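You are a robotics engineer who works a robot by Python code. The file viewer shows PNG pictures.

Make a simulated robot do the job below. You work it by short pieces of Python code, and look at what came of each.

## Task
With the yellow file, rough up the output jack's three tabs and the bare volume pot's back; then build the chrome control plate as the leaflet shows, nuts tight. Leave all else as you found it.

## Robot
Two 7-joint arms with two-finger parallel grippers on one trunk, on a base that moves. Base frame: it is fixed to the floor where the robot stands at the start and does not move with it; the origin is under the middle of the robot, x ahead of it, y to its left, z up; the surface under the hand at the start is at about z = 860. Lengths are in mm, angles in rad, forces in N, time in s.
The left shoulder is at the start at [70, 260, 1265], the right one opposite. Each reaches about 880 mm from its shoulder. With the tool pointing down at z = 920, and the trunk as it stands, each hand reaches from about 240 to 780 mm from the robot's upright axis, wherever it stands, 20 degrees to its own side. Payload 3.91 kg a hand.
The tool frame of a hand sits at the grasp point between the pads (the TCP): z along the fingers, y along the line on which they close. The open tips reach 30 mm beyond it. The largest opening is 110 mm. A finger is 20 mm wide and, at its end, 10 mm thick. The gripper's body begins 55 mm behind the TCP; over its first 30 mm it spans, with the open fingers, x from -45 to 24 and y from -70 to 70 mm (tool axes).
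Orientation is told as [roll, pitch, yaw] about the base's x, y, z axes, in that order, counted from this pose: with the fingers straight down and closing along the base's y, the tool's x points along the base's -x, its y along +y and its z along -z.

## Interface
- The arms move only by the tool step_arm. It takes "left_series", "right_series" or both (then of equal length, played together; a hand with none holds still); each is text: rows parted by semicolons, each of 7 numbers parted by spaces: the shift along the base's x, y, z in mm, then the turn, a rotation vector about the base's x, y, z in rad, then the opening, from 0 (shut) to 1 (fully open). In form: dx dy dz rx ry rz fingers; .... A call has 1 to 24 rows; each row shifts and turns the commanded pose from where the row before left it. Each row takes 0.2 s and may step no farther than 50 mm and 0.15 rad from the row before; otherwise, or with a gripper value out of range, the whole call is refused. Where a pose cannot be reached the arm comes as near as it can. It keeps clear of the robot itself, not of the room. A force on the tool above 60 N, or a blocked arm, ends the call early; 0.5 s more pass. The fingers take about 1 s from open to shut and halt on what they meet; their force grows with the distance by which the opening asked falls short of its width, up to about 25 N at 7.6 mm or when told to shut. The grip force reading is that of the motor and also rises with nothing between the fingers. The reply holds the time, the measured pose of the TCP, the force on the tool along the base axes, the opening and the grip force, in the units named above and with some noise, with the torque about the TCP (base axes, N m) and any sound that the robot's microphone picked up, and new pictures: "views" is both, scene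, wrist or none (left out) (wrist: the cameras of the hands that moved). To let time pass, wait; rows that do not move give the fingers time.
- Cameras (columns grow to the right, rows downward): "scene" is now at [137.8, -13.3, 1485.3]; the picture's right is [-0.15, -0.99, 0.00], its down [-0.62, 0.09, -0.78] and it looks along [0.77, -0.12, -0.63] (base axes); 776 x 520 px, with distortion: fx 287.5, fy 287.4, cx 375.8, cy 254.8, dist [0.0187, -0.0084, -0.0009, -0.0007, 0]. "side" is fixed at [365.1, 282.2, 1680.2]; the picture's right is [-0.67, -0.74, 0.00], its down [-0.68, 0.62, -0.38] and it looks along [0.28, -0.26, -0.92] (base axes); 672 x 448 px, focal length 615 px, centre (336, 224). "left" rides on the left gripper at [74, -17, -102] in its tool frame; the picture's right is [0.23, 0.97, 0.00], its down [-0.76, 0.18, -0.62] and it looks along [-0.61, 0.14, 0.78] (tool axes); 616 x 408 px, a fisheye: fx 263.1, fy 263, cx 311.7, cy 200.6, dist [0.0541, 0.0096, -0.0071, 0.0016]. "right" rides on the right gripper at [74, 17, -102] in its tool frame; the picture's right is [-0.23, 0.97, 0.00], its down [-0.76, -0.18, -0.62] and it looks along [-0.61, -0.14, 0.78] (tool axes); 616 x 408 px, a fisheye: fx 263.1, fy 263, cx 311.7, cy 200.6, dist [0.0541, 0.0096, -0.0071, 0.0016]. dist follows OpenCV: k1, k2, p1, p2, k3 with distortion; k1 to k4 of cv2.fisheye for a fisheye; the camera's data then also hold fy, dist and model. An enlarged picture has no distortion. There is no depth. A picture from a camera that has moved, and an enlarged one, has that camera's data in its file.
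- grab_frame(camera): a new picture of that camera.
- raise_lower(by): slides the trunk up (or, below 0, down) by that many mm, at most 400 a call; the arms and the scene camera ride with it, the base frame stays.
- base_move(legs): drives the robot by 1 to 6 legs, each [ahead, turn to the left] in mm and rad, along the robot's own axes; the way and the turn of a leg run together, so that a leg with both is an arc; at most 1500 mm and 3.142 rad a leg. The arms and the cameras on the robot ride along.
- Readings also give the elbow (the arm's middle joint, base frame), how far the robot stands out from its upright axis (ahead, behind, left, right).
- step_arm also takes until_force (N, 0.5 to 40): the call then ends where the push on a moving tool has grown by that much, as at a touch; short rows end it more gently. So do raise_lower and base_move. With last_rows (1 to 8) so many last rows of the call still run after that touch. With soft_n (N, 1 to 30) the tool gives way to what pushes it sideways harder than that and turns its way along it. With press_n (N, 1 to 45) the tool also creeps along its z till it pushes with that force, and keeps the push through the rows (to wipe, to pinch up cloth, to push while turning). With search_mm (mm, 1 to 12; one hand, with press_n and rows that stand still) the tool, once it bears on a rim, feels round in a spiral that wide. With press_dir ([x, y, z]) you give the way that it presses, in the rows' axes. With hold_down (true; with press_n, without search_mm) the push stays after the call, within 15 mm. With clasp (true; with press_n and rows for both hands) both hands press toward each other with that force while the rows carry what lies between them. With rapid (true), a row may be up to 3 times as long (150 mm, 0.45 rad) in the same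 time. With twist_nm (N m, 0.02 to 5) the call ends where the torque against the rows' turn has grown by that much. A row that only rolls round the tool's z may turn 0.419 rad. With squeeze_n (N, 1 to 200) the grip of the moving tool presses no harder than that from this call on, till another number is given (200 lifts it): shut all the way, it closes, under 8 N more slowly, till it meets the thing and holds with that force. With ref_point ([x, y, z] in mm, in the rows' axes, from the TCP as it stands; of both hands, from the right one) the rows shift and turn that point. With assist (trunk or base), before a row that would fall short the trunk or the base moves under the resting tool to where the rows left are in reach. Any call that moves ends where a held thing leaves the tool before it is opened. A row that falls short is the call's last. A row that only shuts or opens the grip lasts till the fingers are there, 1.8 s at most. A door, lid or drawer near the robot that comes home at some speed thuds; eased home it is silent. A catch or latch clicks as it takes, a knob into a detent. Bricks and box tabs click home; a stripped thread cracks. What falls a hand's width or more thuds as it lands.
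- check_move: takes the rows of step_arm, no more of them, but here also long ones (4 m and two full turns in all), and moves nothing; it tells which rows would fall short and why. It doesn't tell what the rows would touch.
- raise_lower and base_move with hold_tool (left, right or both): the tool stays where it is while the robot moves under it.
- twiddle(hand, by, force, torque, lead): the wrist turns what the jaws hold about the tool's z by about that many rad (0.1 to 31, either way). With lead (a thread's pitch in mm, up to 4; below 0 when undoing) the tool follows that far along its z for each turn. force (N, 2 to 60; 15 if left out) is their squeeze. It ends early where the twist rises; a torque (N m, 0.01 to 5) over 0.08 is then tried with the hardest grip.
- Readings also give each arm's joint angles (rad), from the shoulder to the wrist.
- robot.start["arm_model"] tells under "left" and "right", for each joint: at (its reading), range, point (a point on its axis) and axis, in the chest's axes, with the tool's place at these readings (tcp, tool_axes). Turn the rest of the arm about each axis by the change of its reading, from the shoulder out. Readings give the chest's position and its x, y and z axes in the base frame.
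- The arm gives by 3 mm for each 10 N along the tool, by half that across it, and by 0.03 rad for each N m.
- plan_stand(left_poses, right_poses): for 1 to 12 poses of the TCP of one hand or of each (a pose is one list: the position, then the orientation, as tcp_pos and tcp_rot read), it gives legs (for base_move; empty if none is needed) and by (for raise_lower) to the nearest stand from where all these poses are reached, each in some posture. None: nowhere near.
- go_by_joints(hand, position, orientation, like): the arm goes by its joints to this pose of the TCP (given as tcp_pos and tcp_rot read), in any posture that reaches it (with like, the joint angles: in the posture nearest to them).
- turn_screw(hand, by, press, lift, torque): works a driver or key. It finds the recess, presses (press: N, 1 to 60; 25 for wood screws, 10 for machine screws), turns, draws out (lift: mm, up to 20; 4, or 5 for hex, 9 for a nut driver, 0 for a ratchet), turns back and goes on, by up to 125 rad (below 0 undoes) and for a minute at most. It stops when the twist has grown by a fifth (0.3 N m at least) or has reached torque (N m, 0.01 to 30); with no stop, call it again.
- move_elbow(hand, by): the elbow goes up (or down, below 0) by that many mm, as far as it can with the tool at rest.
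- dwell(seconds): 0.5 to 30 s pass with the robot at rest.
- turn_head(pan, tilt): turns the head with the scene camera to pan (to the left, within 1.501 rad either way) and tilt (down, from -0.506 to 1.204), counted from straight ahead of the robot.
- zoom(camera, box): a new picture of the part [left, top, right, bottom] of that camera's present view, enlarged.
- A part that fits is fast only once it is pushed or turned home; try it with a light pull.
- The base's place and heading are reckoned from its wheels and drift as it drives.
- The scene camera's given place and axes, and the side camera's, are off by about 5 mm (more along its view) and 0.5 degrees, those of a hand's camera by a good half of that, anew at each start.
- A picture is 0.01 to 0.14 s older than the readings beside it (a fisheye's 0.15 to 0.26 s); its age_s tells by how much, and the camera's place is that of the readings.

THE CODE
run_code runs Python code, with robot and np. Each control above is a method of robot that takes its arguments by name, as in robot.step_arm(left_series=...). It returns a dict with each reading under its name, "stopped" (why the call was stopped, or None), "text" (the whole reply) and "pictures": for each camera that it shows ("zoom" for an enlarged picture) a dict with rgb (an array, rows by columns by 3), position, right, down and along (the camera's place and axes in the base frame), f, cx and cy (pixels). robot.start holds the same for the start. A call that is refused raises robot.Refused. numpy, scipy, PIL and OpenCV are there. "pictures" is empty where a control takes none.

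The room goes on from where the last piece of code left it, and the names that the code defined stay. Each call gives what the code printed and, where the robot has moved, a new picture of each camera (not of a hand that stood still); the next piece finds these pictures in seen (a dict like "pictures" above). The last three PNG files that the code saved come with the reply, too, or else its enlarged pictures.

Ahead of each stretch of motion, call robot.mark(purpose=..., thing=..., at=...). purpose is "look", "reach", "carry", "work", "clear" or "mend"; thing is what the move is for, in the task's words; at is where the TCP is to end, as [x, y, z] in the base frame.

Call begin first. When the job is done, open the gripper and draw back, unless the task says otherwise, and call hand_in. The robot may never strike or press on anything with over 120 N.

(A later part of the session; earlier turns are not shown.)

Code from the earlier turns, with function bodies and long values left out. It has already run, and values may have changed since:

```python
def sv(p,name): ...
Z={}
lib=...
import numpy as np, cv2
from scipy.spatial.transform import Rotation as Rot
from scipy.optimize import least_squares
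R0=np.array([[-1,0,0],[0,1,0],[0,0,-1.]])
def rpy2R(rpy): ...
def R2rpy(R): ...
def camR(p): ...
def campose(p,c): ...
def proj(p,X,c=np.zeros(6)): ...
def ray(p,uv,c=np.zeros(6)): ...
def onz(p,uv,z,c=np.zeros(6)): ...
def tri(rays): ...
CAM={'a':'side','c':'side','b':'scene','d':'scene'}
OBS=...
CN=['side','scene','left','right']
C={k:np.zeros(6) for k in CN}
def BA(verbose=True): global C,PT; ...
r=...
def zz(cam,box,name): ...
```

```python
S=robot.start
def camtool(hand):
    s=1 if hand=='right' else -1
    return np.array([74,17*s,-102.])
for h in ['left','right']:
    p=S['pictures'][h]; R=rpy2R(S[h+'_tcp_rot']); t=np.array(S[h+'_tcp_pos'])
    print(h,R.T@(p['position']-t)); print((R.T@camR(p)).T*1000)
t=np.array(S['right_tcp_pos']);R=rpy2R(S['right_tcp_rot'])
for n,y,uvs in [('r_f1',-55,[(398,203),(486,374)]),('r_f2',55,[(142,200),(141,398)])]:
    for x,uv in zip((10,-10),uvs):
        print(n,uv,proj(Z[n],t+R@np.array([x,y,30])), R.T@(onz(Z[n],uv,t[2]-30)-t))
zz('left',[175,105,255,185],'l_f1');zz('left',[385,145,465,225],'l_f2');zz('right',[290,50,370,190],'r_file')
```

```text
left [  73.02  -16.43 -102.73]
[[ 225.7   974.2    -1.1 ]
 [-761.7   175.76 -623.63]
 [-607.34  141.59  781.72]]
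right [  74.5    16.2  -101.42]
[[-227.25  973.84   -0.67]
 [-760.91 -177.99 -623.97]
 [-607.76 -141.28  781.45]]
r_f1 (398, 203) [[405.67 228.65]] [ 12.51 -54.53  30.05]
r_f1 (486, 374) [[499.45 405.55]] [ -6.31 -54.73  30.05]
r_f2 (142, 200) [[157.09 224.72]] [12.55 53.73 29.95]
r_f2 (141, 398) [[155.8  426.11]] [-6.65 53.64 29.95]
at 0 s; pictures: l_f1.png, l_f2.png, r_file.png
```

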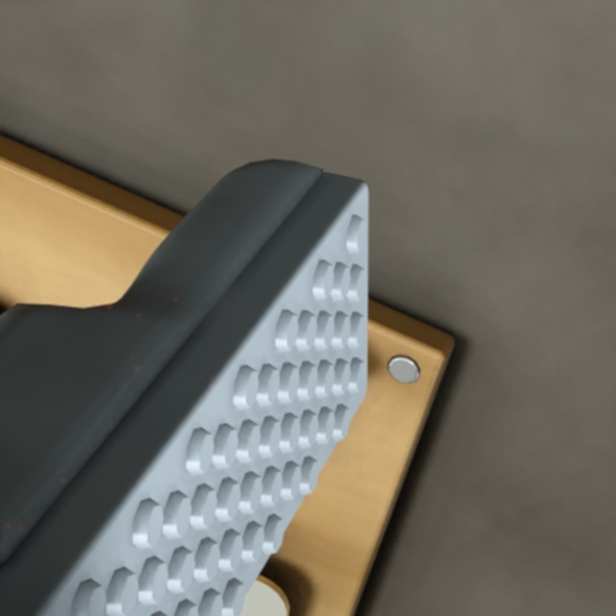

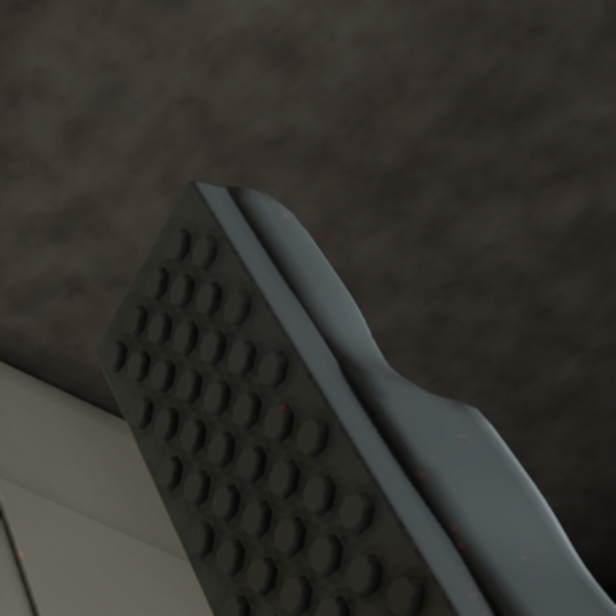

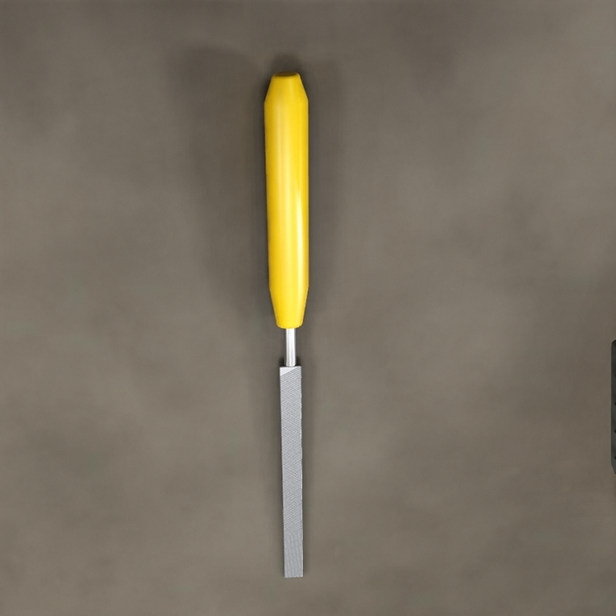

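```python
lib2=r'''
def mount(hand):
    s=1 if hand=='right' else -1
    al=np.array([-0.6076,-0.1415*s,0.7815]); al/=np.linalg.norm(al)
    ri=np.array([-0.1415*s,0.6076,0]); ri/=np.linalg.norm(ri)
    dn=np.cross(al,ri)
    return np.array([ri,dn,al]).T, np.array([74,17.2*s,-102.])
def tcp_of(p):
    Rm,tm=mount(p['cam']); R=camR(p)@Rm.T
    return np.array(p['position'])-R@tm, R
def t2w(p,X):
    t,R=tcp_of(p); return t+np.atleast_2d(X)@R.T
def w2t(p,X):
    t,R=tcp_of(p); return (np.atleast_2d(X)-t)@R
'''
open('lib2.py','w').write(lib2); exec(lib2)
print(mount('right')[0].T, tcp_of(Z['r_f1']), tcp_of(Z['l_f1']))
# finger corner obs: (view, sx, sy, halfopen, uv)
FOBS=[('r_f1',1,-1,55,(398,203)),('r_f1',-1,-1,55,(486,374)),('r_f2',1,1,55,(142,200)),('r_f2',-1,1,55,(141,398)),
      ('l_f1',1,-1,55,(368,184)),('l_f1',-1,-1,55,(367,393)),('l_f2',1,1,55,(195,181)),('l_f2',-1,1,55,(99,358))]
OBS['f_tip']['r_file']=(294,577);OBS['f_heel']['r_file']=(290.5,367);OBS['f_hfront']['r_file']=(290,327);OBS['f_hend']['r_file']=(285.5,75)
OBS['pin1']=dict(pins=(96,411),d1=(124,236),e3=(466,357),e2=(608,153))
OBS['pin2']=dict(pins=(233,342),d1=(190,243),e3=(419,356),e2=(552,123))
OBS['pin3']=dict(pins=(382,266),d1=(260,252),e3=(366,354),e2=(489,88))
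OBS['pin4']=dict(pins=(516,197),d1=(324,259),e3=(319,353),e2=(427,53))
del OBS['B_NR']['e3']
from scipy.sparse import lil_matrix
FP=np.array([9.5,0.3,30.])
PRI=[]
def BA(verbose=True,show=None):
    global C,PT,FP
    names=list(OBS)
    X0=[tri([ray(Z[v],uv,C[Z[v]['cam']]) for v,uv in OBS[n].items()]) for n in names]
    sc=np.array([1,1,1,.001,.001,.001])
    byv={}
    for i,n in enumerate(names):
        for v,uv in OBS[n].items(): byv.setdefault(v,[]).append((i,uv))
    byv={v:(np.array([a for a,b in l]),np.array([b for a,b in l],float)) for v,l in byv.items()}
    def res(x):
        c={k:x[6*i:6*i+6]*sc for i,k in enumerate(CN)}
        fp=x[24:27]; X=x[27:].reshape(-1,3); out=[]
        for k in CN:
            s=(np.array([3,3,6]),0.006) if k in('side','scene') else (np.array([2,2,3.5]),0.004)
            out+=[c[k][:3]/s[0],c[k][3:]/s[1]]
        out.append((fp-[9.5,0.3,30])/[0.7,0.6,0.3])
        for v,sx,sy,ho,uv in FOBS:
            out.append((proj(Z[v],t2w(Z[v],[sx*fp[0],sy*(ho+fp[1]),fp[2]]),c[Z[v]['cam']])[0]-uv)/2.0)
        for v,(ii,uv) in byv.items():
            out.append(np.ravel(proj(Z[v],X[ii],c[Z[v]['cam']])-uv)/Z[v].get('sig',1.0))
        for n,ax,val,sg in PRI: out.append([(X[names.index(n),ax]-val)/sg])
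        return np.concatenate(out)
    x0=np.r_[np.concatenate([C[k]/sc for k in CN]),FP,np.ravel(X0)]
    s=least_squares(res,x0,loss='soft_l1')
    C={k:s.x[6*i:6*i+6]*sc for i,k in enumerate(CN)}; FP=s.x[24:27]
    PT=dict(zip(names,s.x[27:].reshape(-1,3)))
    if verbose:
        for k in CN: print(k,C[k][:3],C[k][3:]*1000)
        print('FP',FP,[np.round(proj(Z[v],t2w(Z[v],[sx*FP[0],sy*(ho+FP[1]),FP[2]]),C[Z[v]['cam']])[0]-uv,1).tolist() for v,sx,sy,ho,uv in FOBS])
        for n in (show or names): print(n,PT[n],{v:round(float(np.linalg.norm(proj(Z[v],PT[n],C[Z[v]['cam']])[0]-uv)),1) for v,uv in OBS[n].items()})
BA()
```

```text
[[-0.23  0.97  0.  ]
 [-0.76 -0.18 -0.62]
 [-0.61 -0.14  0.78]] (array([ 373.32, -103.47, 1032.13]), array([[-1.,  0.,  0.],
       [ 0.,  1., -0.],
       [-0., -0., -1.]])) (array([ 502.74,  336.69, 1088.9 ]), array([[-1.,  0., -0.],
       [ 0.,  1.,  0.],
       [ 0.,  0., -1.]]))
side [ 0.95 -0.63 -1.25] [-2.83  4.01 -4.65]
scene [-0.38  0.38 -8.2 ] [ 6.71  2.64 -3.62]
left [-3.02  0.62  5.06] [ 0.35 -1.06 -4.41]
right [-0.2   2.13 -0.86] [-0.22  1.85  0.28]
FP [ 9.65  0.23 30.03] [[-1.2, 0.1], [1.2, 0.7], [-0.3, 0.9], [0.3, -2.1], [0.3, -2.4], [-0.3, 2.6], [0.0, 2.5], [-0.2, -2.6]]
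J_FL [532.01 204.72 866.99] {'a3': 0.9, 'd1': 0.3, 'e1': 0.7, 'e3': 0.4}
J_NL [467.67 221.91 867.31] {'a3': 0.2, 'd1': 0.2, 'e1': 0.2, 'e3': 0.1}
J_FR [478.3    5.2  868.08] {'a3': 0.7, 'd1': 0.1, 'e1': 0.6, 'e2': 0.9}
J_NR [414.27  22.07 868.08] {'a3': 0.8, 'd1': 0.4, 'e1': 0.5, 'e3': 0.9}
hole [452.73  38.56 884.01] {'a3': 0.6, 'd1': 0.2, 'e1': 0.4}
jp_FL [478.68  97.1  883.47] {'a3': 1.8, 'd1': 0.5, 'e3': 0.8, 'e1': 0.6}
jp_FR [473.9   78.77 883.51] {'a3': 0.6, 'd1': 1.3, 'e3': 0.8, 'e1': 0.5}
jp_NR [455.16  83.9  882.54] {'a3': 1.1, 'd1': 0.5, 'e3': 0.5, 'e1': 0.5}
jp_NL [459.51 102.09 883.48] {'a3': 0.6, 'd1': 1.3, 'e3': 0.4, 'e1': 0.8}
vp [490.63 179.84 882.81] {'a3': 0.3, 'd1': 0.1, 'e3': 0.1, 'e1': 0.5}
tp [478.61 135.19 883.11] {'a3': 0.6, 'd1': 0.2, 'e3': 0.3, 'e1': 0.6}
B_FR [469.14  12.63 883.17] {'a3': 0.6, 'd1': 0.2, 'e1': 0.4}
B_NR [431.22  22.16 882.44] {'a3': 3.2, 'd1': 0.8, 'e1': 0.5}
B_NL [481.61 212.25 882.83] {'a3': 0.4, 'd1': 0.4, 'e3': 0.2}
P_FR [635.87 -85.86 868.12] {'a1': 0.3, 'b2': 0.5, 'e2': 0.6}
P_NR [542.56 -60.95 868.44] {'a1': 0.2, 'b2': 0.2, 'e2': 0.7}
P_NL [622.24 235.59 866.57] {'a2': 0.1, 'b3': 0.3, 'e3': 0.5}
nut1 [629.62  30.64 870.66] {'a1': 0.5, 'b2': 0.3, 'e2': 0.6}
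nut2 [633.93 -14.88 879.56] {'a1': 0.5, 'b2': 0.7, 'e2': 0.6}
nut3 [622.46 -58.44 879.6 ] {'a1': 0.3, 'b2': 0.4, 'e2': 0.9}
post1 [645.84  28.39 876.95] {'a1': 0.3, 'b2': 0.2, 'e2': 0.3}
vshaft [591.55 -32.81 899.23] {'c2': 0.5, 'b2': 0.9, 'e2': 0.9}
tshaft [639.86 201.65 897.65] {'a2': 0.2, 'b3': 0.5, 'e3': 0.7}
jtop [598.22  61.78 896.62] {'c1': 0.4, 'b2': 0.7, 'e2': 1.6}
ph_R [662.35  90.58 877.57] {'a2': 0.4, 'b3': 0.3, 'e2': 0.2}
ph_M [674.58 135.29 876.71] {'a2': 0.5, 'b3': 0.4}
ph_L [686.15 179.88 877.12] {'a2': 0.3, 'b3': 0.3}
ps_R [656.28  68.52 877.35] {'a2': 0.2, 'b3': 0.4, 'e2': 0.5}
ps_L [692.31 202.17 876.27] {'a2': 0.1, 'b3': 0.1}
jc_FL [608.76  68.6  889.01] {'c1': 0.1, 'b2': 0.2}
jc_FR [605.39  51.38 888.86] {'c1': 0.2, 'b2': 0.6}
jc_NR [587.53  54.8  887.92] {'c1': 0.4, 'b2': 1.2}
jc_NL [590.93  72.11 888.39] {'c1': 0.0, 'b2': 0.1}
jt_L [580.44  72.2  885.76] {'c1': 0.3, 'b2': 0.9, 'e2': 0.4}
jt_M [579.17  65.51 885.53] {'c1': 0.3, 'b2': 0.7, 'e2': 0.5}
jt_R [577.69  58.87 885.6 ] {'c1': 0.1, 'b2': 0.5, 'e2': 0.4}
vl_1 [600.91  -9.97 879.38] {'c2': 0.2, 'b2': 0.1, 'e2': 0.6}
vl_2 [594.93  -9.08 879.43] {'c2': 0.4, 'b2': 0.6, 'e2': 0.8}
vl_3 [588.92  -8.27 879.55] {'c2': 0.4, 'b2': 0.4, 'e2': 0.6}
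f_tip [ 488.42 -107.79  859.06] {'c3': 0.9, 'e1': 0.6, 'r_file': 0.3}
f_heel [416.84 -95.41 862.13] {'c3': 0.7, 'd2': 0.1, 'e1': 0.5, 'r_file': 0.4}
f_hfront [404.62 -93.15 863.64] {'c3': 1.2, 'd2': 0.5, 'r_file': 1.7}
f_hend [345.9  -82.95 864.93] {'c3': 1.0, 'd2': 0.4, 'r_file': 1.3}
cap [618.78 219.19 878.11] {'a2': 0.1, 'b3': 0.3, 'e3': 0.5}
pin1 [479.46 194.27 889.88] {'pins': 0.6, 'd1': 0.6, 'e3': 0.4, 'e2': 1.6}
pin2 [473.78 173.02 889.84] {'pins': 0.5, 'd1': 1.4, 'e3': 0.3, 'e2': 0.5}
pin3 [467.58 149.68 889.41] {'pins': 0.3, 'd1': 0.2, 'e3': 0.1, 'e2': 0.7}
pin4 [461.88 128.49 889.84] {'pins': 0.1, 'd1': 0.3, 'e3': 0.3, 'e2': 0.2}
at 0 s; pictures: none, as the robot has not moved
```

```python
ZG=[['J_FL','J_NL','J_FR','J_NR'],['P_FR','P_NR','P_NL'],['hole','jp_FL','jp_FR','jp_NL','vp','tp','B_FR','B_NL'],['pin1','pin2','pin3','pin4'],['ph_R','ph_M','ph_L','ps_R','ps_L'],['nut2','nut3'],['vshaft','tshaft'],['jc_FL','jc_FR','jc_NR','jc_NL'],['jt_L','jt_M','jt_R']]
def BA(verbose=True,show=None):
    global C,PT,FP
    names=list(OBS)
    X0=[tri([ray(Z[v],uv,C[Z[v]['cam']]) for v,uv in OBS[n].items()]) for n in names]
    sc=np.array([1,1,1,.001,.001,.001])
    byv={}
    for i,n in enumerate(names):
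        for v,uv in OBS[n].items(): byv.setdefault(v,[]).append((i,uv))
    byv={v:(np.array([a for a,b in l]),np.array([b for a,b in l],float)) for v,l in byv.items()}
    zg=[[names.index(n) for n in g] for g in ZG]
    def res(x):
        c={k:x[6*i:6*i+6]*sc for i,k in enumerate(CN)}
        fp=x[24:27]; X=x[27:].reshape(-1,3); out=[]
        for k in CN:
            s=(np.array([3,3,6]),0.006) if k in('side','scene') else (np.array([2,2,3.5]),0.004)
            out+=[c[k][:3]/s[0],c[k][3:]/s[1]]
        out.append((fp-[9.5,0.3,30])/[0.7,0.6,0.3])
        for v,sx,sy,ho,uv in FOBS:
            out.append((proj(Z[v],t2w(Z[v],[sx*fp[0],sy*(ho+fp[1]),fp[2]]),c[Z[v]['cam']])[0]-uv)/2.0)
        for v,(ii,uv) in byv.items():
            out.append(np.ravel(proj(Z[v],X[ii],c[Z[v]['cam']])-uv)/Z[v].get('sig',1.0))
        for n,ax,val,sg in PRI: out.append([(X[names.index(n),ax]-val)/sg])
        for g in zg: out.append((X[g,2]-X[g,2].mean())/0.15)
        return np.concatenate(out)
    x0=np.r_[np.concatenate([C[k]/sc for k in CN]),FP,np.ravel(X0)]
    s=least_squares(res,x0,loss='soft_l1',max_nfev=60)
    C={k:s.x[6*i:6*i+6]*sc for i,k in enumerate(CN)}; FP=s.x[24:27]
    PT=dict(zip(names,s.x[27:].reshape(-1,3)))
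    if verbose:
        for k in CN: print(k,C[k][:3],C[k][3:]*1000)
        print('FP',FP,[np.round(proj(Z[v],t2w(Z[v],[sx*FP[0],sy*(ho+FP[1]),FP[2]]),C[Z[v]['cam']])[0]-uv,1).tolist() for v,sx,sy,ho,uv in FOBS])
        for n in (show or names): print(n,PT[n],{v:round(float(np.linalg.norm(proj(Z[v],PT[n],C[Z[v]['cam']])[0]-uv)),1) for v,uv in OBS[n].items()})
BA()
zz('scene',[312,322,334,344],'g1');zz('scene',[344,318,366,340],'g2');zz('scene',[250,318,276,342],'g3')
```

```text
side [ 0.89 -0.   -1.05] [-2.24  3.54 -4.57]
scene [ 0.83 -0.55 -8.16] [ 5.54  0.91 -1.82]
left [-3.18  0.48  5.08] [-0.59 -0.16 -4.39]
right [-0.64  2.03 -0.84] [-0.94  4.29  1.29]
FP [ 9.65  0.21 30.03] [[-1.2, 0.3], [1.1, 0.9], [-0.2, 0.7], [0.2, -2.6], [0.4, -2.5], [-0.3, 2.5], [-0.0, 2.5], [-0.3, -2.8]]
J_FL [531.96 205.16 867.95] {'a3': 0.7, 'd1': 0.2, 'e1': 0.7, 'e3': 0.6}
J_NL [467.77 222.43 867.98] {'a3': 0.1, 'd1': 0.2, 'e1': 0.2, 'e3': 0.2}
J_FR [478.59   5.62 867.97] {'a3': 0.7, 'd1': 0.2, 'e1': 0.7, 'e2': 0.8}
J_NR [414.55  22.51 867.96] {'a3': 0.8, 'd1': 0.5, 'e1': 0.4, 'e3': 0.8}
hole [453.08  38.91 883.62] {'a3': 0.5, 'd1': 0.4, 'e1': 0.8}
jp_FL [478.93  97.58 883.6 ] {'a3': 1.8, 'd1': 0.4, 'e3': 1.1, 'e1': 0.5}
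jp_FR [474.15  79.24 883.6 ] {'a3': 0.7, 'd1': 1.3, 'e3': 0.6, 'e1': 0.5}
jp_NR [455.39  84.39 882.71] {'a3': 1.1, 'd1': 0.5, 'e3': 0.5, 'e1': 0.5}
jp_NL [459.74 102.6  883.6 ] {'a3': 0.6, 'd1': 1.1, 'e3': 0.5, 'e1': 0.9}
vp [490.69 180.29 883.57] {'a3': 0.4, 'd1': 0.2, 'e3': 0.3, 'e1': 0.4}
tp [478.76 135.68 883.58] {'a3': 0.6, 'd1': 0.2, 'e3': 0.4, 'e1': 0.5}
B_FR [469.32  13.17 883.55] {'a3': 0.5, 'd1': 0.5, 'e1': 1.0}
B_NR [431.52  22.57 882.32] {'a3': 3.2, 'd1': 0.8, 'e1': 0.6}
B_NL [481.68 212.72 883.59] {'a3': 0.5, 'd1': 0.4, 'e3': 0.1}
P_FR [636.15 -85.44 867.96] {'a1': 0.3, 'b2': 0.7, 'e2': 0.6}
P_NR [542.92 -60.66 867.99] {'a1': 0.2, 'b2': 0.3, 'e2': 1.0}
P_NL [621.95 235.94 867.95] {'a2': 0.4, 'b3': 0.6, 'e3': 0.6}
nut1 [629.82  31.11 870.76] {'a1': 0.5, 'b2': 0.3, 'e2': 0.7}
nut2 [634.2  -14.47 879.46] {'a1': 0.5, 'b2': 0.7, 'e2': 0.7}
nut3 [622.73 -58.03 879.46] {'a1': 0.3, 'b2': 0.3, 'e2': 0.9}
post1 [646.04  28.86 877.03] {'a1': 0.3, 'b2': 0.1, 'e2': 0.3}
vshaft [591.89 -32.51 898.85] {'c2': 0.5, 'b2': 0.5, 'e2': 1.2}
tshaft [639.63 202.02 898.81] {'a2': 0.5, 'b3': 0.5, 'e3': 0.7}
jtop [598.39  62.24 896.79] {'c1': 0.3, 'b2': 0.4, 'e2': 1.8}
ph_R [662.61  91.02 877.59] {'a2': 0.4, 'b3': 0.4, 'e2': 0.1}
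ph_M [674.43 135.77 877.57] {'a2': 0.5, 'b3': 0.5}
ph_L [686.24 180.37 877.59] {'a2': 0.4, 'b3': 0.3}
ps_R [656.42  69.01 877.58] {'a2': 0.2, 'b3': 0.4, 'e2': 0.4}
ps_L [691.93 202.58 877.57] {'a2': 0.4, 'b3': 0.4}
jc_FL [609.04  68.99 888.85] {'c1': 0.2, 'b2': 0.7}
jc_FR [605.62  51.8  888.84] {'c1': 0.3, 'b2': 0.8}
jc_NR [587.49  55.47 888.81] {'c1': 0.4, 'b2': 1.8}
jc_NL [591.02  72.63 888.82] {'c1': 0.1, 'b2': 0.3}
jt_L [580.65  72.64 885.8 ] {'c1': 0.3, 'b2': 0.7, 'e2': 0.5}
jt_M [579.32  66.   885.78] {'c1': 0.3, 'b2': 0.6, 'e2': 0.5}
jt_R [577.87  59.34 885.79] {'c1': 0.1, 'b2': 0.6, 'e2': 0.5}
vl_1 [601.16  -9.54 879.33] {'c2': 0.2, 'b2': 0.2, 'e2': 0.5}
vl_2 [595.18  -8.66 879.37] {'c2': 0.4, 'b2': 0.6, 'e2': 0.8}
vl_3 [589.17  -7.84 879.5 ] {'c2': 0.4, 'b2': 0.4, 'e2': 0.6}
f_tip [ 488.81 -107.42  858.8 ] {'c3': 1.1, 'e1': 0.6, 'r_file': 0.4}
f_heel [417.19 -95.1  861.7 ] {'c3': 0.7, 'd2': 0.1, 'e1': 0.4, 'r_file': 0.4}
f_hfront [404.93 -92.85 863.15] {'c3': 1.2, 'd2': 0.5, 'r_file': 2.0}
f_hend [346.19 -82.68 864.3 ] {'c3': 1.1, 'd2': 0.4, 'r_file': 1.3}
cap [618.68 219.63 879.08] {'a2': 0.1, 'b3': 0.2, 'e3': 0.4}
pin1 [479.62 194.74 890.27] {'pins': 0.9, 'd1': 1.0, 'e3': 0.7, 'e2': 1.4}
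pin2 [473.94 173.49 890.25] {'pins': 0.5, 'd1': 1.3, 'e3': 0.7, 'e2': 0.4}
pin3 [467.71 150.19 890.17] {'pins': 0.3, 'd1': 0.5, 'e3': 0.5, 'e2': 1.0}
pin4 [462.07 128.98 890.22] {'pins': 0.0, 'd1': 0.3, 'e3': 0.3, 'e2': 0.1}
at 0 s; pictures: g1.png, g2.png, g3.png
```

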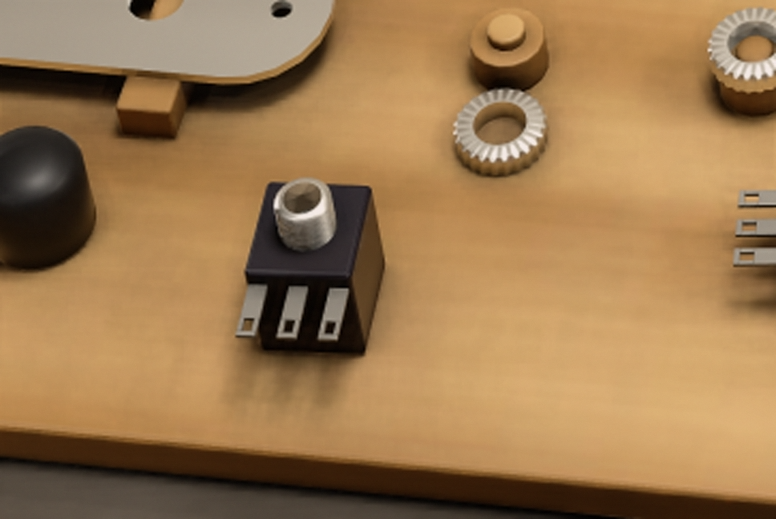

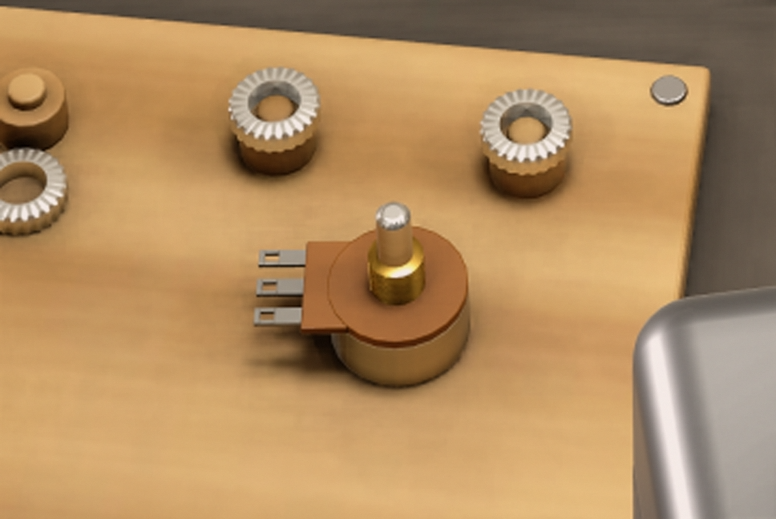

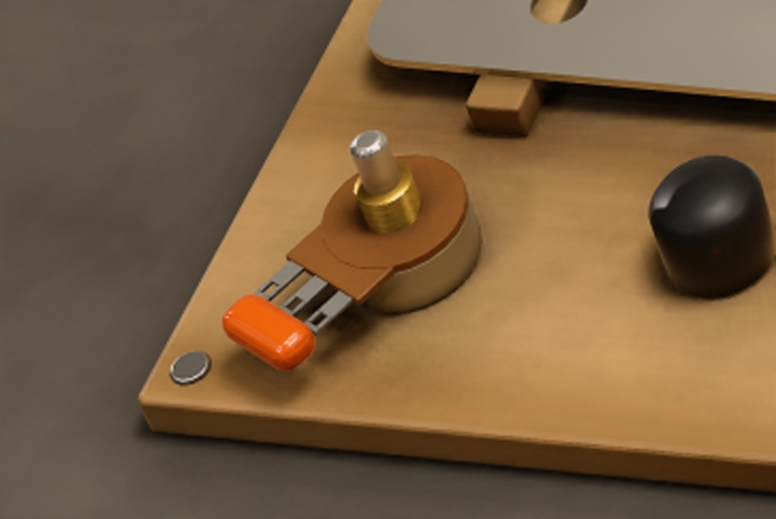

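```python
def ray_any(p,uv,c=np.zeros(6)):
    uv=np.array(uv,float).reshape(1,1,2); K=np.array([[p['f'],0,p['cx']],[0,p.get('fy',p['f']),p['cy']],[0,0,1]])
    if p.get('model')=='fisheye': xy=cv2.fisheye.undistortPoints(uv,K,np.array(p['dist']))[0,0]
    elif p.get('model')=='radial': xy=cv2.undistortPoints(uv,K,np.array(p['dist']))[0,0]
    else: xy=[(uv[0,0,0]-p['cx'])/p['f'],(uv[0,0,1]-p['cy'])/p['f']]
    R,t=campose(p,c); d=R@np.array([xy[0],xy[1],1]); return t,d/np.linalg.norm(d)
sp=S['pictures']
for n,a,b in [('BL',(141,245),(245,298)),('TL',(27,48),(244,194))]:
    print(n,tri([ray_any(sp['side'],a,C['side']),ray_any(sp['scene'],b,C['scene'])]))
t,d=ray_any(sp['side'],(401,131),C['side']);print('BR',t+d*(858-t[2])/d[2])
def OZ(v,uv,z): return onz(Z[v],uv,z,C[Z[v]['cam']])
def TRI(**kw): return tri([ray(Z[v],uv,C[Z[v]['cam']]) for v,uv in kw.items()])
print('knob1',TRI(a2=(393,235),b3=(417,261),e2=(560,430)),'knob2',TRI(a2=(486,190),b3=(533,270),e2=(489,404)))
print('pot top ctr',TRI(c2=(363,200),g2=(398,286)), 'dia',np.linalg.norm(OZ('c2',(270,200),880)-OZ('c2',(456,200),880)))
print('nut OD',np.linalg.norm(OZ('a1',(291,138),879.5)-OZ('a1',(341,138),879.5)),'ID',np.linalg.norm(OZ('a1',(302,138),879.5)-OZ('a1',(331,138),879.5)))
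print('pocket D',np.linalg.norm(OZ('pins',(316,152),883.6)-OZ('pins',(487,152),883.6)))
print('bush D',np.linalg.norm(OZ('c2',(329,180),888)-OZ('c2',(406,180),888)),'shaft',np.linalg.norm(OZ('c2',(350,135),898)-OZ('c2',(398,135),898)))
print('plate hole',np.linalg.norm(OZ('a2',(333,134),877.6)-OZ('a2',(361,134),877.6)))
print('knob D',np.linalg.norm(OZ('a2',(366,235),877)-OZ('a2',(420,235),877)))
print('handle D',np.linalg.norm(OZ('r_file',(266,200),863.5)-OZ('r_file',(309,200),863.5)),'blade',np.linalg.norm(OZ('r_file',(282,470),860)-OZ('r_file',(302,470),860)))
lib3=r'''
from scipy.spatial.transform import Slerp
from scipy.interpolate import make_interp_spline
def Ryaw(deg,roll=0,pitch=0): return rpy2R(np.radians([roll,pitch,deg]))
def fillet(P,rad):
    P=[np.array(p,float) for p in P]; out=[P[0]]
    for i in range(1,len(P)-1):
        a,b,c=P[i-1],P[i],P[i+1]; la=np.linalg.norm(b-a); lc=np.linalg.norm(c-b)
        r=rad[i-1] if hasattr(rad,'__len__') else rad
        ra=min(r,la*(1 if i==1 else .5)*.95); rc=min(r,lc*(1 if i==len(P)-2 else .5)*.95)
        p0=b+(a-b)/la*ra; p2=b+(c-b)/lc*rc
        for s in np.linspace(0,1,20): out.append((1-s)**2*p0+2*s*(1-s)*b+s*s*p2)
    out.append(P[-1]); return np.array(out)
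def path(P,Ra,Rb,ga,gb,n=None,rad=30,rspan=(0,1),gspan=(0,1),vmax=42,wmax=0.135):
    D=fillet(P,rad); L=np.r_[0,np.cumsum(np.linalg.norm(np.diff(D,axis=0),axis=1))]
    rv=Rot.from_matrix(Rb@Ra.T).as_rotvec()
    def make(n):
        u=np.linspace(0,1,n+1); s=0.3*u+0.7*(0.5-0.5*np.cos(np.pi*u))
        pos=np.c_[[np.interp(s*L[-1],L,D[:,k]) for k in range(3)]].T
        f=lambda sp:np.clip((u-sp[0])/(sp[1]-sp[0]),0,1)
        a=f(rspan); a=0.6*a+0.4*(0.5-0.5*np.cos(np.pi*a))
        g=ga+(gb-ga)*f(gspan)
        return np.c_[np.diff(pos,axis=0),np.outer(np.diff(a),rv),g[1:]]
    if n: return make(n)
    for n in range(2,60):
        r=make(n)
        if np.linalg.norm(r[:,:3],axis=1).max()<=vmax and np.linalg.norm(r[:,3:6],axis=1).max()<=wmax: return r
def txt(rows): return '; '.join(' '.join('%.3f'%v for v in r[:3])+' '+' '.join('%.5f'%v for v in r[3:6])+' %.4f'%r[6] for r in rows)
def still(n,g): return np.array([[0,0,0,0,0,0,g]]*n,float)
def line(d,g,n): return np.array([list(np.array(d,float)/n)+[0,0,0,g]]*n,float)
def pose(hand):
    p=robot.grab_frame(camera=hand)['pictures'][hand]; p['cam']=hand; return tcp_of(p)
LOG=[]
def rep(r,hands=('left','right')):
    print('t',r['clock'],'stopped',r['stopped'])
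    for h in hands:
        t,R=pose(h); LOG.append((h,t,R,r[h+'_tcp_pos'],r[h+'_tcp_rot']))
        print(' ',h,'pos',t,'read',r[h+'_tcp_pos'],'rpy',np.degrees(R2rpy(R)),'F',r[h+'_force'],'T',r[h+'_ft_torque'],'open',r[h+'_opening'],'gf',r[h+'_gripper_force']); print('     q',r[h+'_joint angles'],'elbow',r[h+'_elbow'])
    ex=[l for l in r['text'].split('\n') if not l.startswith(('clock','left_','right_','trunk tr','robot x','stands','chest','head pan'))]
    if ex: print('  ',ex)
def go(left=None,right=None,**kw):
    a={}
    if left is not None: a['left_series']=txt(left)
    if right is not None: a['right_series']=txt(right)
    r=robot.step_arm(**a,**kw); rep(r,[h for h,v in (('left',left),('right',right)) if v is not None]); return r
def chk(left=None,right=None):
    a={}
    if left is not None: a['left_series']=txt(left)
    if right is not None: a['right_series']=txt(right)
    print(robot.check_move(**a)['text'])
'''
open('lib3.py','w').write(lib3); exec(lib3)
def longrows(start,poses,g=0.3):
    t,R=start; rows=[]
    for p,Rn in poses:
        rows.append(list(np.array(p)-t)+list(Rot.from_matrix(Rn@R.T).as_rotvec())+[g]); t=np.array(p,float);R=Rn
    return np.array(rows)
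L0=pose('left');R0_=pose('right')
chk(left=longrows(L0,[((598,62,960),Ryaw(-11)),((598,62,913),Ryaw(-11)),((467,91,950),Ryaw(-15)),((467,91,915),Ryaw(-15)),((592,-32,950),Ryaw(-98)),((592,-32,910),Ryaw(-98)),((560,100,1050),Ryaw(-40,-30)),((500,60,1080),Ryaw(0,-90))]))
chk(right=longrows(R0_,[((390,-90,888),Ryaw(-10)),((390,-90,950),Ryaw(-10)),((430,10,930),Ryaw(75)),((430,10,912),Ryaw(75)),((430,-80,1000),Ryaw(40,40)),((440,-30,1080),Ryaw(0,90))]))
```

```text
BL [776.07 280.12 856.42]
TL [ 922.29  239.77 1119.54]
BR [ 662.52 -127.08  858.  ]
knob1 [632.11 148.44 875.11] knob2 [622.99 110.96 875.46]
pot top ctr [591.64 -32.54 879.69] dia 23.909804040259036
nut OD 16.204044546246553 ID 9.398364904162445
pocket D 25.037274413000866
bush D 9.81138817357173 shaft 6.055841509290916
plate hole 10.566906210180415
knob D 20.03608890414428
handle D 10.788669018526619 blade 6.017311519784889
left hand would fall short: row 1, 2, 3, 4, 5, 6, 7, 8 (row 1: joint 1, 2 at its end (1 is at the shoulder); short by 237.0 mm and 0.14 rad; another posture of the arm reaches the last pose; with assist the robot looks for a place from which the rows are in reach)
right hand would fall short: row 3, 4, 5, 6 (row 3: joint 3, 7 at its end (1 is at the shoulder); short by 71.0 mm and 0.96 rad; another posture of the arm reaches the last pose; with assist the robot looks for a place from which the rows are in reach)
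at 0 s; pictures: scene, side
```

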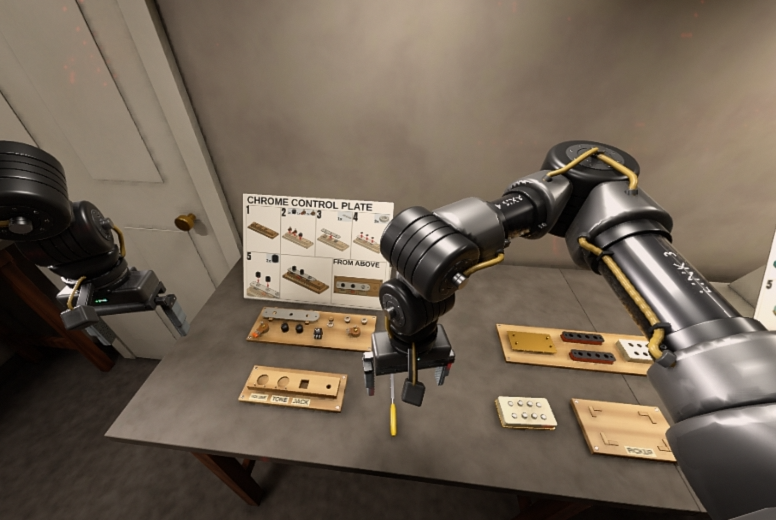

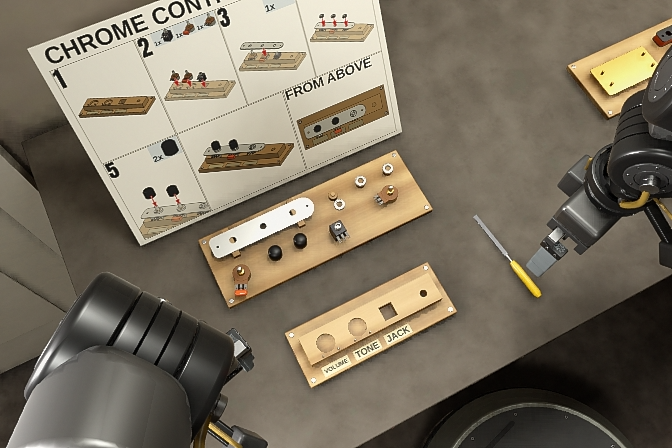

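```python
lib4=r'''
AM=robot.start['arm_model']; CH=np.array([0.3,-0.2,1264.2])
def fk(hand,q,ch=None,full=False):
    m=AM[hand]; R=np.eye(3); t=np.zeros(3); pts=[];axs=[]
    for i in range(7):
        a=np.array(m['axis'][i]);a/=np.linalg.norm(a); p=np.array(m['point'][i])
        pts.append(R@p+t); axs.append(R@a)
        Ri=Rot.from_rotvec(a*(q[i]-m['at'][i])).as_matrix()
        t=t+R@(p-Ri@p); R=R@Ri
    ch=CH if ch is None else ch
    T=R@np.array(m['tcp'])+t+ch; RT=R@np.array(m['tool_axes']).T
    if full: return T,RT,np.array(pts)+ch,np.array(axs)
    return T,RT
def ik(hand,p,R,q0,ch=None,it=60,center=0.0):
    q=np.array(q0,float); rg=np.array(AM[hand]['range']); mid=rg.mean(1); hw=(rg[:,1]-rg[:,0])/2
    for k in range(it):
        T,RT,pts,axs=fk(hand,q,ch,True)
        e=np.r_[(p-T)/300,Rot.from_matrix(R@RT.T).as_rotvec()]
        J=np.r_[np.cross(axs,T-pts).T/300,axs.T]
        Ji=J.T@np.linalg.inv(J@J.T+1e-4*np.eye(6))
        dq=Ji@e
        if center and k<it-8:
            u=(q-mid)/hw; dq+=(np.eye(7)-Ji@J)@(-center*u**5/hw)
        n=np.abs(dq).max(); dq*=min(1,0.3/max(n,1e-9)); q=np.clip(q+dq,rg[:,0],rg[:,1])
        if not center and np.linalg.norm(e)<1e-4: break
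    T,RT,pts,axs=fk(hand,q,ch,True)
    err=np.linalg.norm(np.r_[(p-T)/300,Rot.from_matrix(R@RT.T).as_rotvec()])
    return q,err,np.minimum(q-rg[:,0],rg[:,1]-q).min(),pts[3]
def sols(hand,p,R,n=25,ch=None):
    rg=np.array(AM[hand]['range']); out=[]; rs=np.random.RandomState(0)
    for i in range(n):
        q,e,m,el=ik(hand,np.array(p,float),R,rs.uniform(rg[:,0],rg[:,1]),ch,it=70,center=0.5)
        if e<2e-3 and not any(np.abs(q-o[0]).max()<0.35 for o in out): out.append((q,m,el))
    return sorted(out,key=lambda o:-o[1])
'''
open('lib4.py','w').write(lib4); exec(lib4)
import time; t0=time.time()
for h,lst in [('left',[((598,62,913),(-11,0)),((467,91,915),(-15,0)),((592,-32,910),(-98,0)),((500,60,1080),(0,-90))]),('right',[((390,-90,888),(-10,0)),((445,5,912),(75,0)),((440,20,1080),(0,90)),((630,30,895),(0,0))])]:
    for p,(y,r) in lst:
        print(h,p,y,r)
        for q,m,el in sols(h,p,Ryaw(y,r),n=14): print('    ',q,round(m,2),el)
print(time.time()-t0)
```

```text
left (598, 62, 913) -11 0
left (467, 91, 915) -15 0
left (592, -32, 910) -98 0
     [ 1.58 -0.28 -2.13  0.81 -1.15  0.37  1.04] 0.12 [ 426.07  128.37 1249.45]
     [ 0.77 -0.34 -0.53  1.06  0.44 -1.92 -1.52] 0.06 [ 334.63  117.83 1031.78]
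     [ 0.74 -0.36 -0.39  1.1   0.06 -1.91 -1.24] 0.04 [ 328.63  116.13 1026.15]
left (500, 60, 1080) 0 -90
     [ 0.75  0.65 -0.81  1.82 -0.66  0.46  2.51] 0.49 [ 300.8   470.25 1048.23]
     [ 1.    0.77 -1.29  1.84 -0.23  0.5   2.66] 0.34 [ 321.68  500.85 1113.29]
right (390, -90, 888) -10 0
     [ 1.63  0.13 -2.12  2.04 -1.06 -0.18 -2.69] 0.31 [ 448.93 -283.13 1272.38]
right (445, 5, 912) 75 0
     [ 1.65 -0.07 -2.02  1.69 -1.11  0.03  2.01] 0.33 [ 445.42 -206.25 1281.15]
right (440, 20, 1080) 0 90
     [ 0.83  0.6  -1.12  2.01 -0.38  0.2   2.59] 0.41 [ 320.61 -451.41 1052.42]
     [ 1.12  0.65 -1.59  2.02  0.02  0.21  2.68] 0.32 [ 357.29 -466.35 1125.59]
right (630, 30, 895) 0 0
     [ 0.99 -0.35 -0.15  0.6  -0.8  -1.66  1.17] 0.05 [ 382.68 -127.04 1095.26]
     [ 0.87 -0.38 -0.33  0.82  0.1  -1.75  0.4 ] 0.02 [ 354.   -110.9  1061.54]
9.371752500534058
at 0 s; pictures: none, as the robot has not moved
```

```python
lib5=r'''
def _rod(a,th):
    K=np.array([[0,-a[2],a[1]],[a[2],0,-a[0]],[-a[1],a[0],0]])
    return np.eye(3)+np.sin(th)[:,None,None]*K+(1-np.cos(th))[:,None,None]*(K@K)
def fkb(hand,Q,ch):
    m=AM[hand]; N=len(Q); R=np.tile(np.eye(3),(N,1,1)); t=np.zeros((N,3)); pts=[];axs=[]
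    for i in range(7):
        a=np.array(m['axis'][i]);a=a/np.linalg.norm(a); p=np.array(m['point'][i])
        pts.append(R@p+t); axs.append(R@a)
        Ri=_rod(a,Q[:,i]-m['at'][i]); t=t+np.einsum('nij,nj->ni',R,p-Ri@p); R=R@Ri
    return R@np.array(m['tcp'])+t+ch, R@np.array(m['tool_axes']).T, np.stack(pts,1)+ch, np.stack(axs,1)
def ikb(hand,p,Rt,ch=None,N=200,Q=None,it=40):
    ch=CH if ch is None else ch
    rg=np.array(AM[hand]['range'])
    if Q is None: Q=np.random.RandomState(1).uniform(rg[:,0],rg[:,1],(N,7))
    for k in range(it):
        T,R,pts,axs=fkb(hand,Q,ch)
        e=np.c_[(p-T)/300,Rot.from_matrix(Rt@R.transpose(0,2,1)).as_rotvec()]
        J=np.concatenate([np.cross(axs,T[:,None]-pts)/300,axs],2).transpose(0,2,1)
        dq=np.einsum('nji,nj->ni',J,np.linalg.solve(J@J.transpose(0,2,1)+1e-3*np.eye(6),e[...,None])[...,0])
        dq*=np.minimum(1,0.5/np.maximum(np.abs(dq).max(1),1e-9))[:,None]
        Q=Q+dq; Q[:,6]=(Q[:,6]+np.pi)%(2*np.pi)-np.pi
        Q[:,:6]=np.clip(Q[:,:6],rg[:6,0],rg[:6,1])
    ok=np.linalg.norm(e,axis=1)<2e-3
    Q=Q[ok]; m=np.minimum(Q-rg[:,0],rg[:,1]-Q)
    return Q,m,pts[ok,3]
def best(hand,p,R,dz=0,dxy=(0,0),k=1,N=200):
    Q,m,el=ikb(hand,np.array(p,float),R,CH+[dxy[0],dxy[1],dz],N)
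    s=Q[:,1]<1.6; Q,m,el=Q[s],m[s],el[s]
    if len(Q)==0: return None
    o=np.argsort(-m[:,:6].min(1))[0]
    return Q[o],round(m[o,:6].min(),2),el[o]
'''
open('lib5.py','w').write(lib5); exec(lib5)
t0=time.time()
for dz in (0,-100,-200):
  print('dz',dz)
  for h,lst in [('left',[((598,62,913),(-11,0)),((467,91,915),(-15,0)),((592,-32,910),(-98,0)),((640,202,910),(-40,0)),((622,-58,905),(-60,0)),((500,60,1080),(0,-90))]),('right',[((390,-90,888),(-10,0)),((445,5,912),(75,0)),((440,20,1080),(0,90)),((630,30,895),(0,0)),((490,180,925),(30,0))])]:
    for p,(y,r) in lst: print(h,p,y,r,best(h,p,Ryaw(y,r),dz))
print(time.time()-t0)
```

```text
dz 0
left (598, 62, 913) -11 0 (array([ 1.63, -0.02, -2.11,  1.13, -1.1 ,  0.28,  2.58]), np.float64(0.37), array([ 448.23,  225.35, 1270.46]))
left (467, 91, 915) -15 0 (array([ 1.72,  0.15, -2.12,  1.83, -1.02,  0.01,  2.94]), np.float64(0.44), array([ 446.6 ,  291.05, 1302.73]))
left (592, -32, 910) -98 0 (array([ 1.52, -0.28, -1.96,  0.72, -1.28,  0.24,  0.91]), np.float64(0.12), array([ 424.85,  127.97, 1233.  ]))
left (640, 202, 910) -40 0 (array([ 1.64,  0.2 , -2.21,  1.08, -1.04,  0.35,  1.83]), np.float64(0.36), array([ 446.47,  309.46, 1273.6 ]))
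left (622, -58, 905) -60 0 (array([ 1.18, -0.38, -0.29,  0.28, -0.99, -1.41,  0.39]), np.float64(0.02), array([ 403.55,  112.21, 1158.35]))
left (500, 60, 1080) 0 -90 (array([ 0.71,  0.61, -0.71,  1.81, -0.76,  0.44,  2.48]), np.float64(0.7), array([ 297.39,  459.19, 1034.55]))
right (390, -90, 888) -10 0 (array([ 1.66,  0.12, -2.15,  2.05, -1.02, -0.17, -2.68]), np.float64(0.41), array([ 448.95, -278.32, 1280.04]))
right (445, 5, 912) 75 0 (array([ 1.67, -0.08, -2.04,  1.69, -1.08,  0.04,  2.02]), np.float64(0.32), array([ 444.75, -203.68, 1286.63]))
right (440, 20, 1080) 0 90 (array([ 0.54,  0.36, -0.55,  1.99, -0.93,  0.13,  2.47]), np.float64(0.52), array([ 278.49, -380.23,  970.48]))
right (630, 30, 895) 0 0 (array([ 1.15, -0.33, -0.29,  0.31, -1.03, -1.41,  1.43]), np.float64(0.08), array([ 407.21, -130.93, 1147.42]))
right (490, 180, 925) 30 0 None
dz -100
left (598, 62, 913) -11 0 (array([ 1.86, -0.01, -2.15,  1.26, -1.09,  0.45,  2.67]), np.float64(0.37), array([ 437.58,  230.39, 1255.41]))
left (467, 91, 915) -15 0 (array([ 1.95,  0.17, -2.08,  1.93, -1.04,  0.21,  3.02]), np.float64(0.43), array([ 426.14,  298.6 , 1290.54]))
left (592, -32, 910) -98 0 (array([ 1.75, -0.24, -2.  ,  0.92, -1.29,  0.42,  1.04]), np.float64(0.16), array([ 427.22,  141.44, 1215.93]))
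left (640, 202, 910) -40 0 (array([ 1.82,  0.23, -2.15,  1.17, -1.18,  0.42,  1.82]), np.float64(0.29), array([ 437.31,  320.72, 1239.48]))
left (622, -58, 905) -60 0 (array([ 1.39, -0.4 , -0.1 ,  0.16, -1.27, -1.54,  0.63]), np.float64(0.0), array([ 417.53,  110.3 , 1130.47]))
left (500, 60, 1080) 0 -90 (array([ 0.84,  0.6 , -0.6 ,  1.93, -0.82,  0.37,  2.74]), np.float64(0.58), array([328.13, 458.92, 969.44]))
right (390, -90, 888) -10 0 (array([ 1.88,  0.16, -2.02,  2.18, -1.08,  0.03, -2.57]), np.float64(0.33), array([ 434.73, -292.49, 1264.84]))
right (445, 5, 912) 75 0 (array([ 1.94, -0.07, -2.02,  1.81, -1.03,  0.25,  2.12]), np.float64(0.34), array([ 425.92, -207.85, 1285.57]))
right (440, 20, 1080) 0 90 (array([ 0.72,  0.33, -0.46,  2.12, -1.01,  0.05,  2.78]), np.float64(0.4), array([ 331.14, -368.25,  910.65]))
right (630, 30, 895) 0 0 (array([ 1.78, -0.37, -2.45,  0.77, -0.94,  0.79,  2.88]), np.float64(0.03), array([ 413.48, -106.38, 1213.53]))
right (490, 180, 925) 30 0 None
dz -200
left (598, 62, 913) -11 0 (array([ 2.05, -0.02, -2.15,  1.25, -1.16,  0.63,  2.64]), np.float64(0.31), array([ 413.61,  226.32, 1222.7 ]))
left (467, 91, 915) -15 0 (array([ 2.2 ,  0.18, -2.07,  1.94, -1.  ,  0.45,  3.04]), np.float64(0.46), array([ 383.94,  302.5 , 1273.8 ]))
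left (592, -32, 910) -98 0 (array([ 2.01, -0.27, -2.15,  0.98, -1.2 ,  0.73,  1.12]), np.float64(0.13), array([ 402.2 ,  134.89, 1199.64]))
left (640, 202, 910) -40 0 (array([ 1.97,  0.21, -2.1 ,  1.12, -1.34,  0.54,  1.74]), np.float64(0.12), array([ 422.34,  313.6 , 1195.62]))
left (622, -58, 905) -60 0 None
left (500, 60, 1080) 0 -90 (array([ 1.06,  0.6 , -0.57,  1.97, -0.83,  0.35,  2.98]), np.float64(0.55), array([363.79, 458.37, 928.22]))
right (390, -90, 888) -10 0 (array([ 2.08,  0.22, -1.87,  2.22, -1.13,  0.29, -2.55]), np.float64(0.29), array([ 403.06, -314.13, 1238.5 ]))
right (445, 5, 912) 75 0 (array([ 2.13, -0.02, -1.92,  1.81, -1.08,  0.46,  2.11]), np.float64(0.38), array([ 395.85, -222.43, 1255.41]))
right (440, 20, 1080) 0 90 (array([ 0.97,  0.3 , -0.42,  2.15, -1.06,  0.03,  3.06]), np.float64(0.36), array([ 387.32, -359.59,  880.89]))
right (630, 30, 895) 0 0 (array([ 1.96, -0.38, -2.43,  0.76, -1.04,  0.96,  2.82]), np.float64(0.02), array([ 397.95, -102.68, 1172.44]))
right (490, 180, 925) 30 0 None
7.186091423034668
at 0 s; pictures: none, as the robot has not moved
```

```python
def fams(hand,p,R,dz=0,dxy=(0,0),N=300):
    Q,m,el=ikb(hand,np.array(p,float),R,CH+[dxy[0],dxy[1],dz],N)
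    out=[]
    for nm,s in (('up',(Q[:,1]<1.6)&(Q[:,2]<-1.3)),('down',(Q[:,1]<1.6)&(Q[:,2]>=-1.3))):
        if s.sum():
            o=np.argmax(m[s][:,:6].min(1)); out.append('%s %s m%.2f el%s'%(nm,Q[s][o],m[s][o,:6].min(),el[s][o].round()))
    return ' | '.join(out)
for dz in (0,100,160):
  print('dz',dz)
  for h,lst in [('left',[((598,62,913),(-11,0)),((467,91,915),(-15,0)),((592,-32,910),(-98,0)),((490,180,915),(-15,0)),((622,-58,905),(-60,0))]),('right',[((390,-90,888),(-10,0)),((445,5,912),(75,0)),((467,91,915),(-15,0)),((592,-32,910),(-98,0)),((622,-58,905),(0,0))])]:
    for p,(y,r) in lst: print(h,p,y,r,fams(h,p,Ryaw(y,r),dz))
```

```text
dz 0
left (598, 62, 913) -11 0 up [ 1.63 -0.02 -2.11  1.13 -1.1   0.28  2.58] m0.37 el[ 448.  225. 1270.]
left (467, 91, 915) -15 0 up [ 1.72  0.15 -2.12  1.83 -1.02  0.01  2.94] m0.44 el[ 447.  291. 1303.]
left (592, -32, 910) -98 0 up [ 1.52 -0.28 -1.96  0.72 -1.28  0.24  0.91] m0.12 el[ 425.  128. 1233.] | down [ 0.78 -0.34 -0.56  1.05  0.52 -1.92 -1.58] m0.06 el[ 336.  117. 1034.]
left (490, 180, 915) -15 0 up [ 1.71  0.37 -2.14  1.84 -1.04 -0.    2.74] m0.42 el[ 431.  374. 1300.]
left (622, -58, 905) -60 0 down [ 1.15 -0.38 -0.26  0.33 -0.97 -1.46  0.37] m0.03 el[ 401.  113. 1149.]
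right (390, -90, 888) -10 0 up [ 1.66  0.12 -2.15  2.05 -1.02 -0.17 -2.68] m0.41 el[ 449. -278. 1280.]
right (445, 5, 912) 75 0 up [ 1.66 -0.08 -2.04  1.69 -1.09  0.04  2.01] m0.33 el[ 445. -204. 1285.]
right (467, 91, 915) -15 0 up [ 1.53 -0.26 -1.84  1.27 -1.31  0.03 -2.9 ] m0.14 el[ 427. -133. 1240.]
right (592, -32, 910) -98 0 up [ 1.62 -0.09 -2.12  1.08 -1.1   0.29 -1.77] m0.31 el[ 445. -199. 1266.] | down [ 0.68 -0.27 -0.33  1.26  0.02 -1.99  2.11] m0.02 el[ 322. -151. 1002.]
right (622, -58, 905) 0 0 up [ 1.57 -0.09 -2.08  0.89 -1.16  0.31  2.62] m0.31 el[ 445. -201. 1248.] | down [ 0.74 -0.24 -0.27  1.15  0.03 -1.93  0.33] m0.08 el[ 340. -162. 1016.]
dz 100
left (598, 62, 913) -11 0 up [ 1.36 -0.07 -1.98  0.81 -1.14  0.11  2.33] m0.33 el[ 435.  204. 1274.] | down [ 0.8  -0.18 -0.12  0.77 -1.2  -1.61  1.22] m0.22 el[ 359.  189. 1128.]
left (467, 91, 915) -15 0 up [ 1.45  0.15 -2.09  1.62 -1.04 -0.15  2.77] m0.43 el[ 444.  289. 1303.] | down [ 0.26 -0.12 -0.36  1.7  -0.05 -1.98  0.16] m0.02 el[ 193.  203. 1010.]
left (592, -32, 910) -98 0 up [ 1.41 -0.4  -2.54  0.63 -0.81  0.57  1.2 ] m0.00 el[ 403.   96. 1283.] | down [ 0.95 -0.29 -0.44  0.47 -0.98 -1.33 -0.25] m0.11 el[ 379.  138. 1180.]
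left (490, 180, 915) -15 0 up [ 1.51  0.33 -2.2   1.65 -0.93 -0.11  2.62] m0.37 el[ 435.  358. 1324.] | down [ 0.27 -0.04 -0.19  1.71  0.03 -1.99 -0.09] m0.02 el[ 200.  237. 1008.]
left (622, -58, 905) -60 0 
right (390, -90, 888) -10 0 up [ 1.36  0.15 -2.11  1.81 -1.06 -0.34 -2.9 ] m0.41 el[ 436. -290. 1269.] | down [ 0.08 -0.04 -0.49  1.87 -0.01 -1.96  0.67] m0.05 el[ 126. -230.  990.]
right (445, 5, 912) 75 0 up [ 1.38 -0.07 -2.01  1.47 -1.13 -0.15  1.81] m0.33 el[ 436. -205. 1281.] | down [ 0.29 -0.2  -0.59  1.59  0.02 -1.94 -0.7 ] m0.07 el[ 201. -169. 1020.]
right (467, 91, 915) -15 0 up [ 1.22 -0.28 -1.72  0.99 -1.34 -0.25  3.1 ] m0.12 el[ 402. -125. 1239.] | down [ 0.46 -0.34 -0.78  1.26  0.41 -1.83  0.7 ] m0.06 el[ 245. -115. 1060.]
right (592, -32, 910) -98 0 up [ 1.3  -0.15 -1.86  0.67 -1.21  0.02 -2.14] m0.25 el[ 424. -174. 1258.] | down [ 0.88 -0.19 -0.31  0.64 -1.24 -1.44 -2.99] m0.22 el[ 374. -181. 1151.]
right (622, -58, 905) 0 0 up [ 1.37 -0.2  -2.31  0.61 -0.97  0.42  2.59] m0.20 el[ 425. -161. 1273.] | down [ 0.96 -0.14 -0.39  0.49 -1.08 -1.3   1.41] m0.26 el[ 393. -194. 1175.]
dz 160
left (598, 62, 913) -11 0 up [ 1.27 -0.18 -2.24  0.59 -0.96  0.3   2.35] m0.22 el[ 415.  167. 1296.] | down [ 0.9  -0.11 -0.56  0.5  -1.04 -1.14  1.26] m0.29 el[ 380.  201. 1212.]
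left (467, 91, 915) -15 0 up [ 1.3   0.14 -2.07  1.46 -1.01 -0.21  2.64] m0.46 el[ 431.  285. 1308.] | down [ 0.23 -0.1  -0.39  1.55  0.01 -1.8   0.14] m0.21 el[ 183.  212. 1065.]
left (592, -32, 910) -98 0 down [ 0.86 -0.33 -0.43  0.4  -0.45 -1.27 -0.76] m0.07 el[ 357.  126. 1215.]
left (490, 180, 915) -15 0 up [ 1.31  0.33 -2.07  1.48 -0.97 -0.19  2.46] m0.50 el[ 421.  358. 1316.] | down [ 0.23 -0.05 -0.18  1.57 -0.02 -1.8  -0.06] m0.20 el[ 187.  237. 1064.]
left (622, -58, 905) -60 0 
right (390, -90, 888) -10 0 up [ 1.2   0.16 -2.07  1.63 -1.03 -0.4  -3.08] m0.44 el[ 416. -293. 1272.] | down [ 0.06 -0.02 -0.51  1.71  0.06 -1.77  0.63] m0.24 el[ 118. -238. 1048.]
right (445, 5, 912) 75 0 up [ 1.21 -0.07 -1.95  1.28 -1.13 -0.25  1.63] m0.33 el[ 417. -204. 1280.] | down [ 0.33 -0.17 -0.81  1.38  0.68 -1.77 -1.17] m0.24 el[ 209. -176. 1081.]
right (467, 91, 915) -15 0 up [ 0.98 -0.31 -1.39  0.7  -1.32 -0.63  2.71] m0.09 el[ 364. -116. 1233.] | down [ 0.91 -0.31 -1.19  0.68 -1.34 -0.81  2.6 ] m0.09 el[ 355. -119. 1218.]
right (592, -32, 910) -98 0 up [ 1.26 -0.28 -2.39  0.53 -0.89  0.41 -1.92] m0.12 el[ 404. -137. 1293.] | down [ 0.88 -0.17 -0.53  0.49 -0.93 -1.19  3.08] m0.23 el[ 372. -180. 1209.]
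right (622, -58, 905) 0 0 down [ 0.86 -0.18 -0.36  0.45 -0.57 -1.27  0.92] m0.22 el[ 370. -182. 1205.]
at 0 s; pictures: none, as the robot has not moved
```

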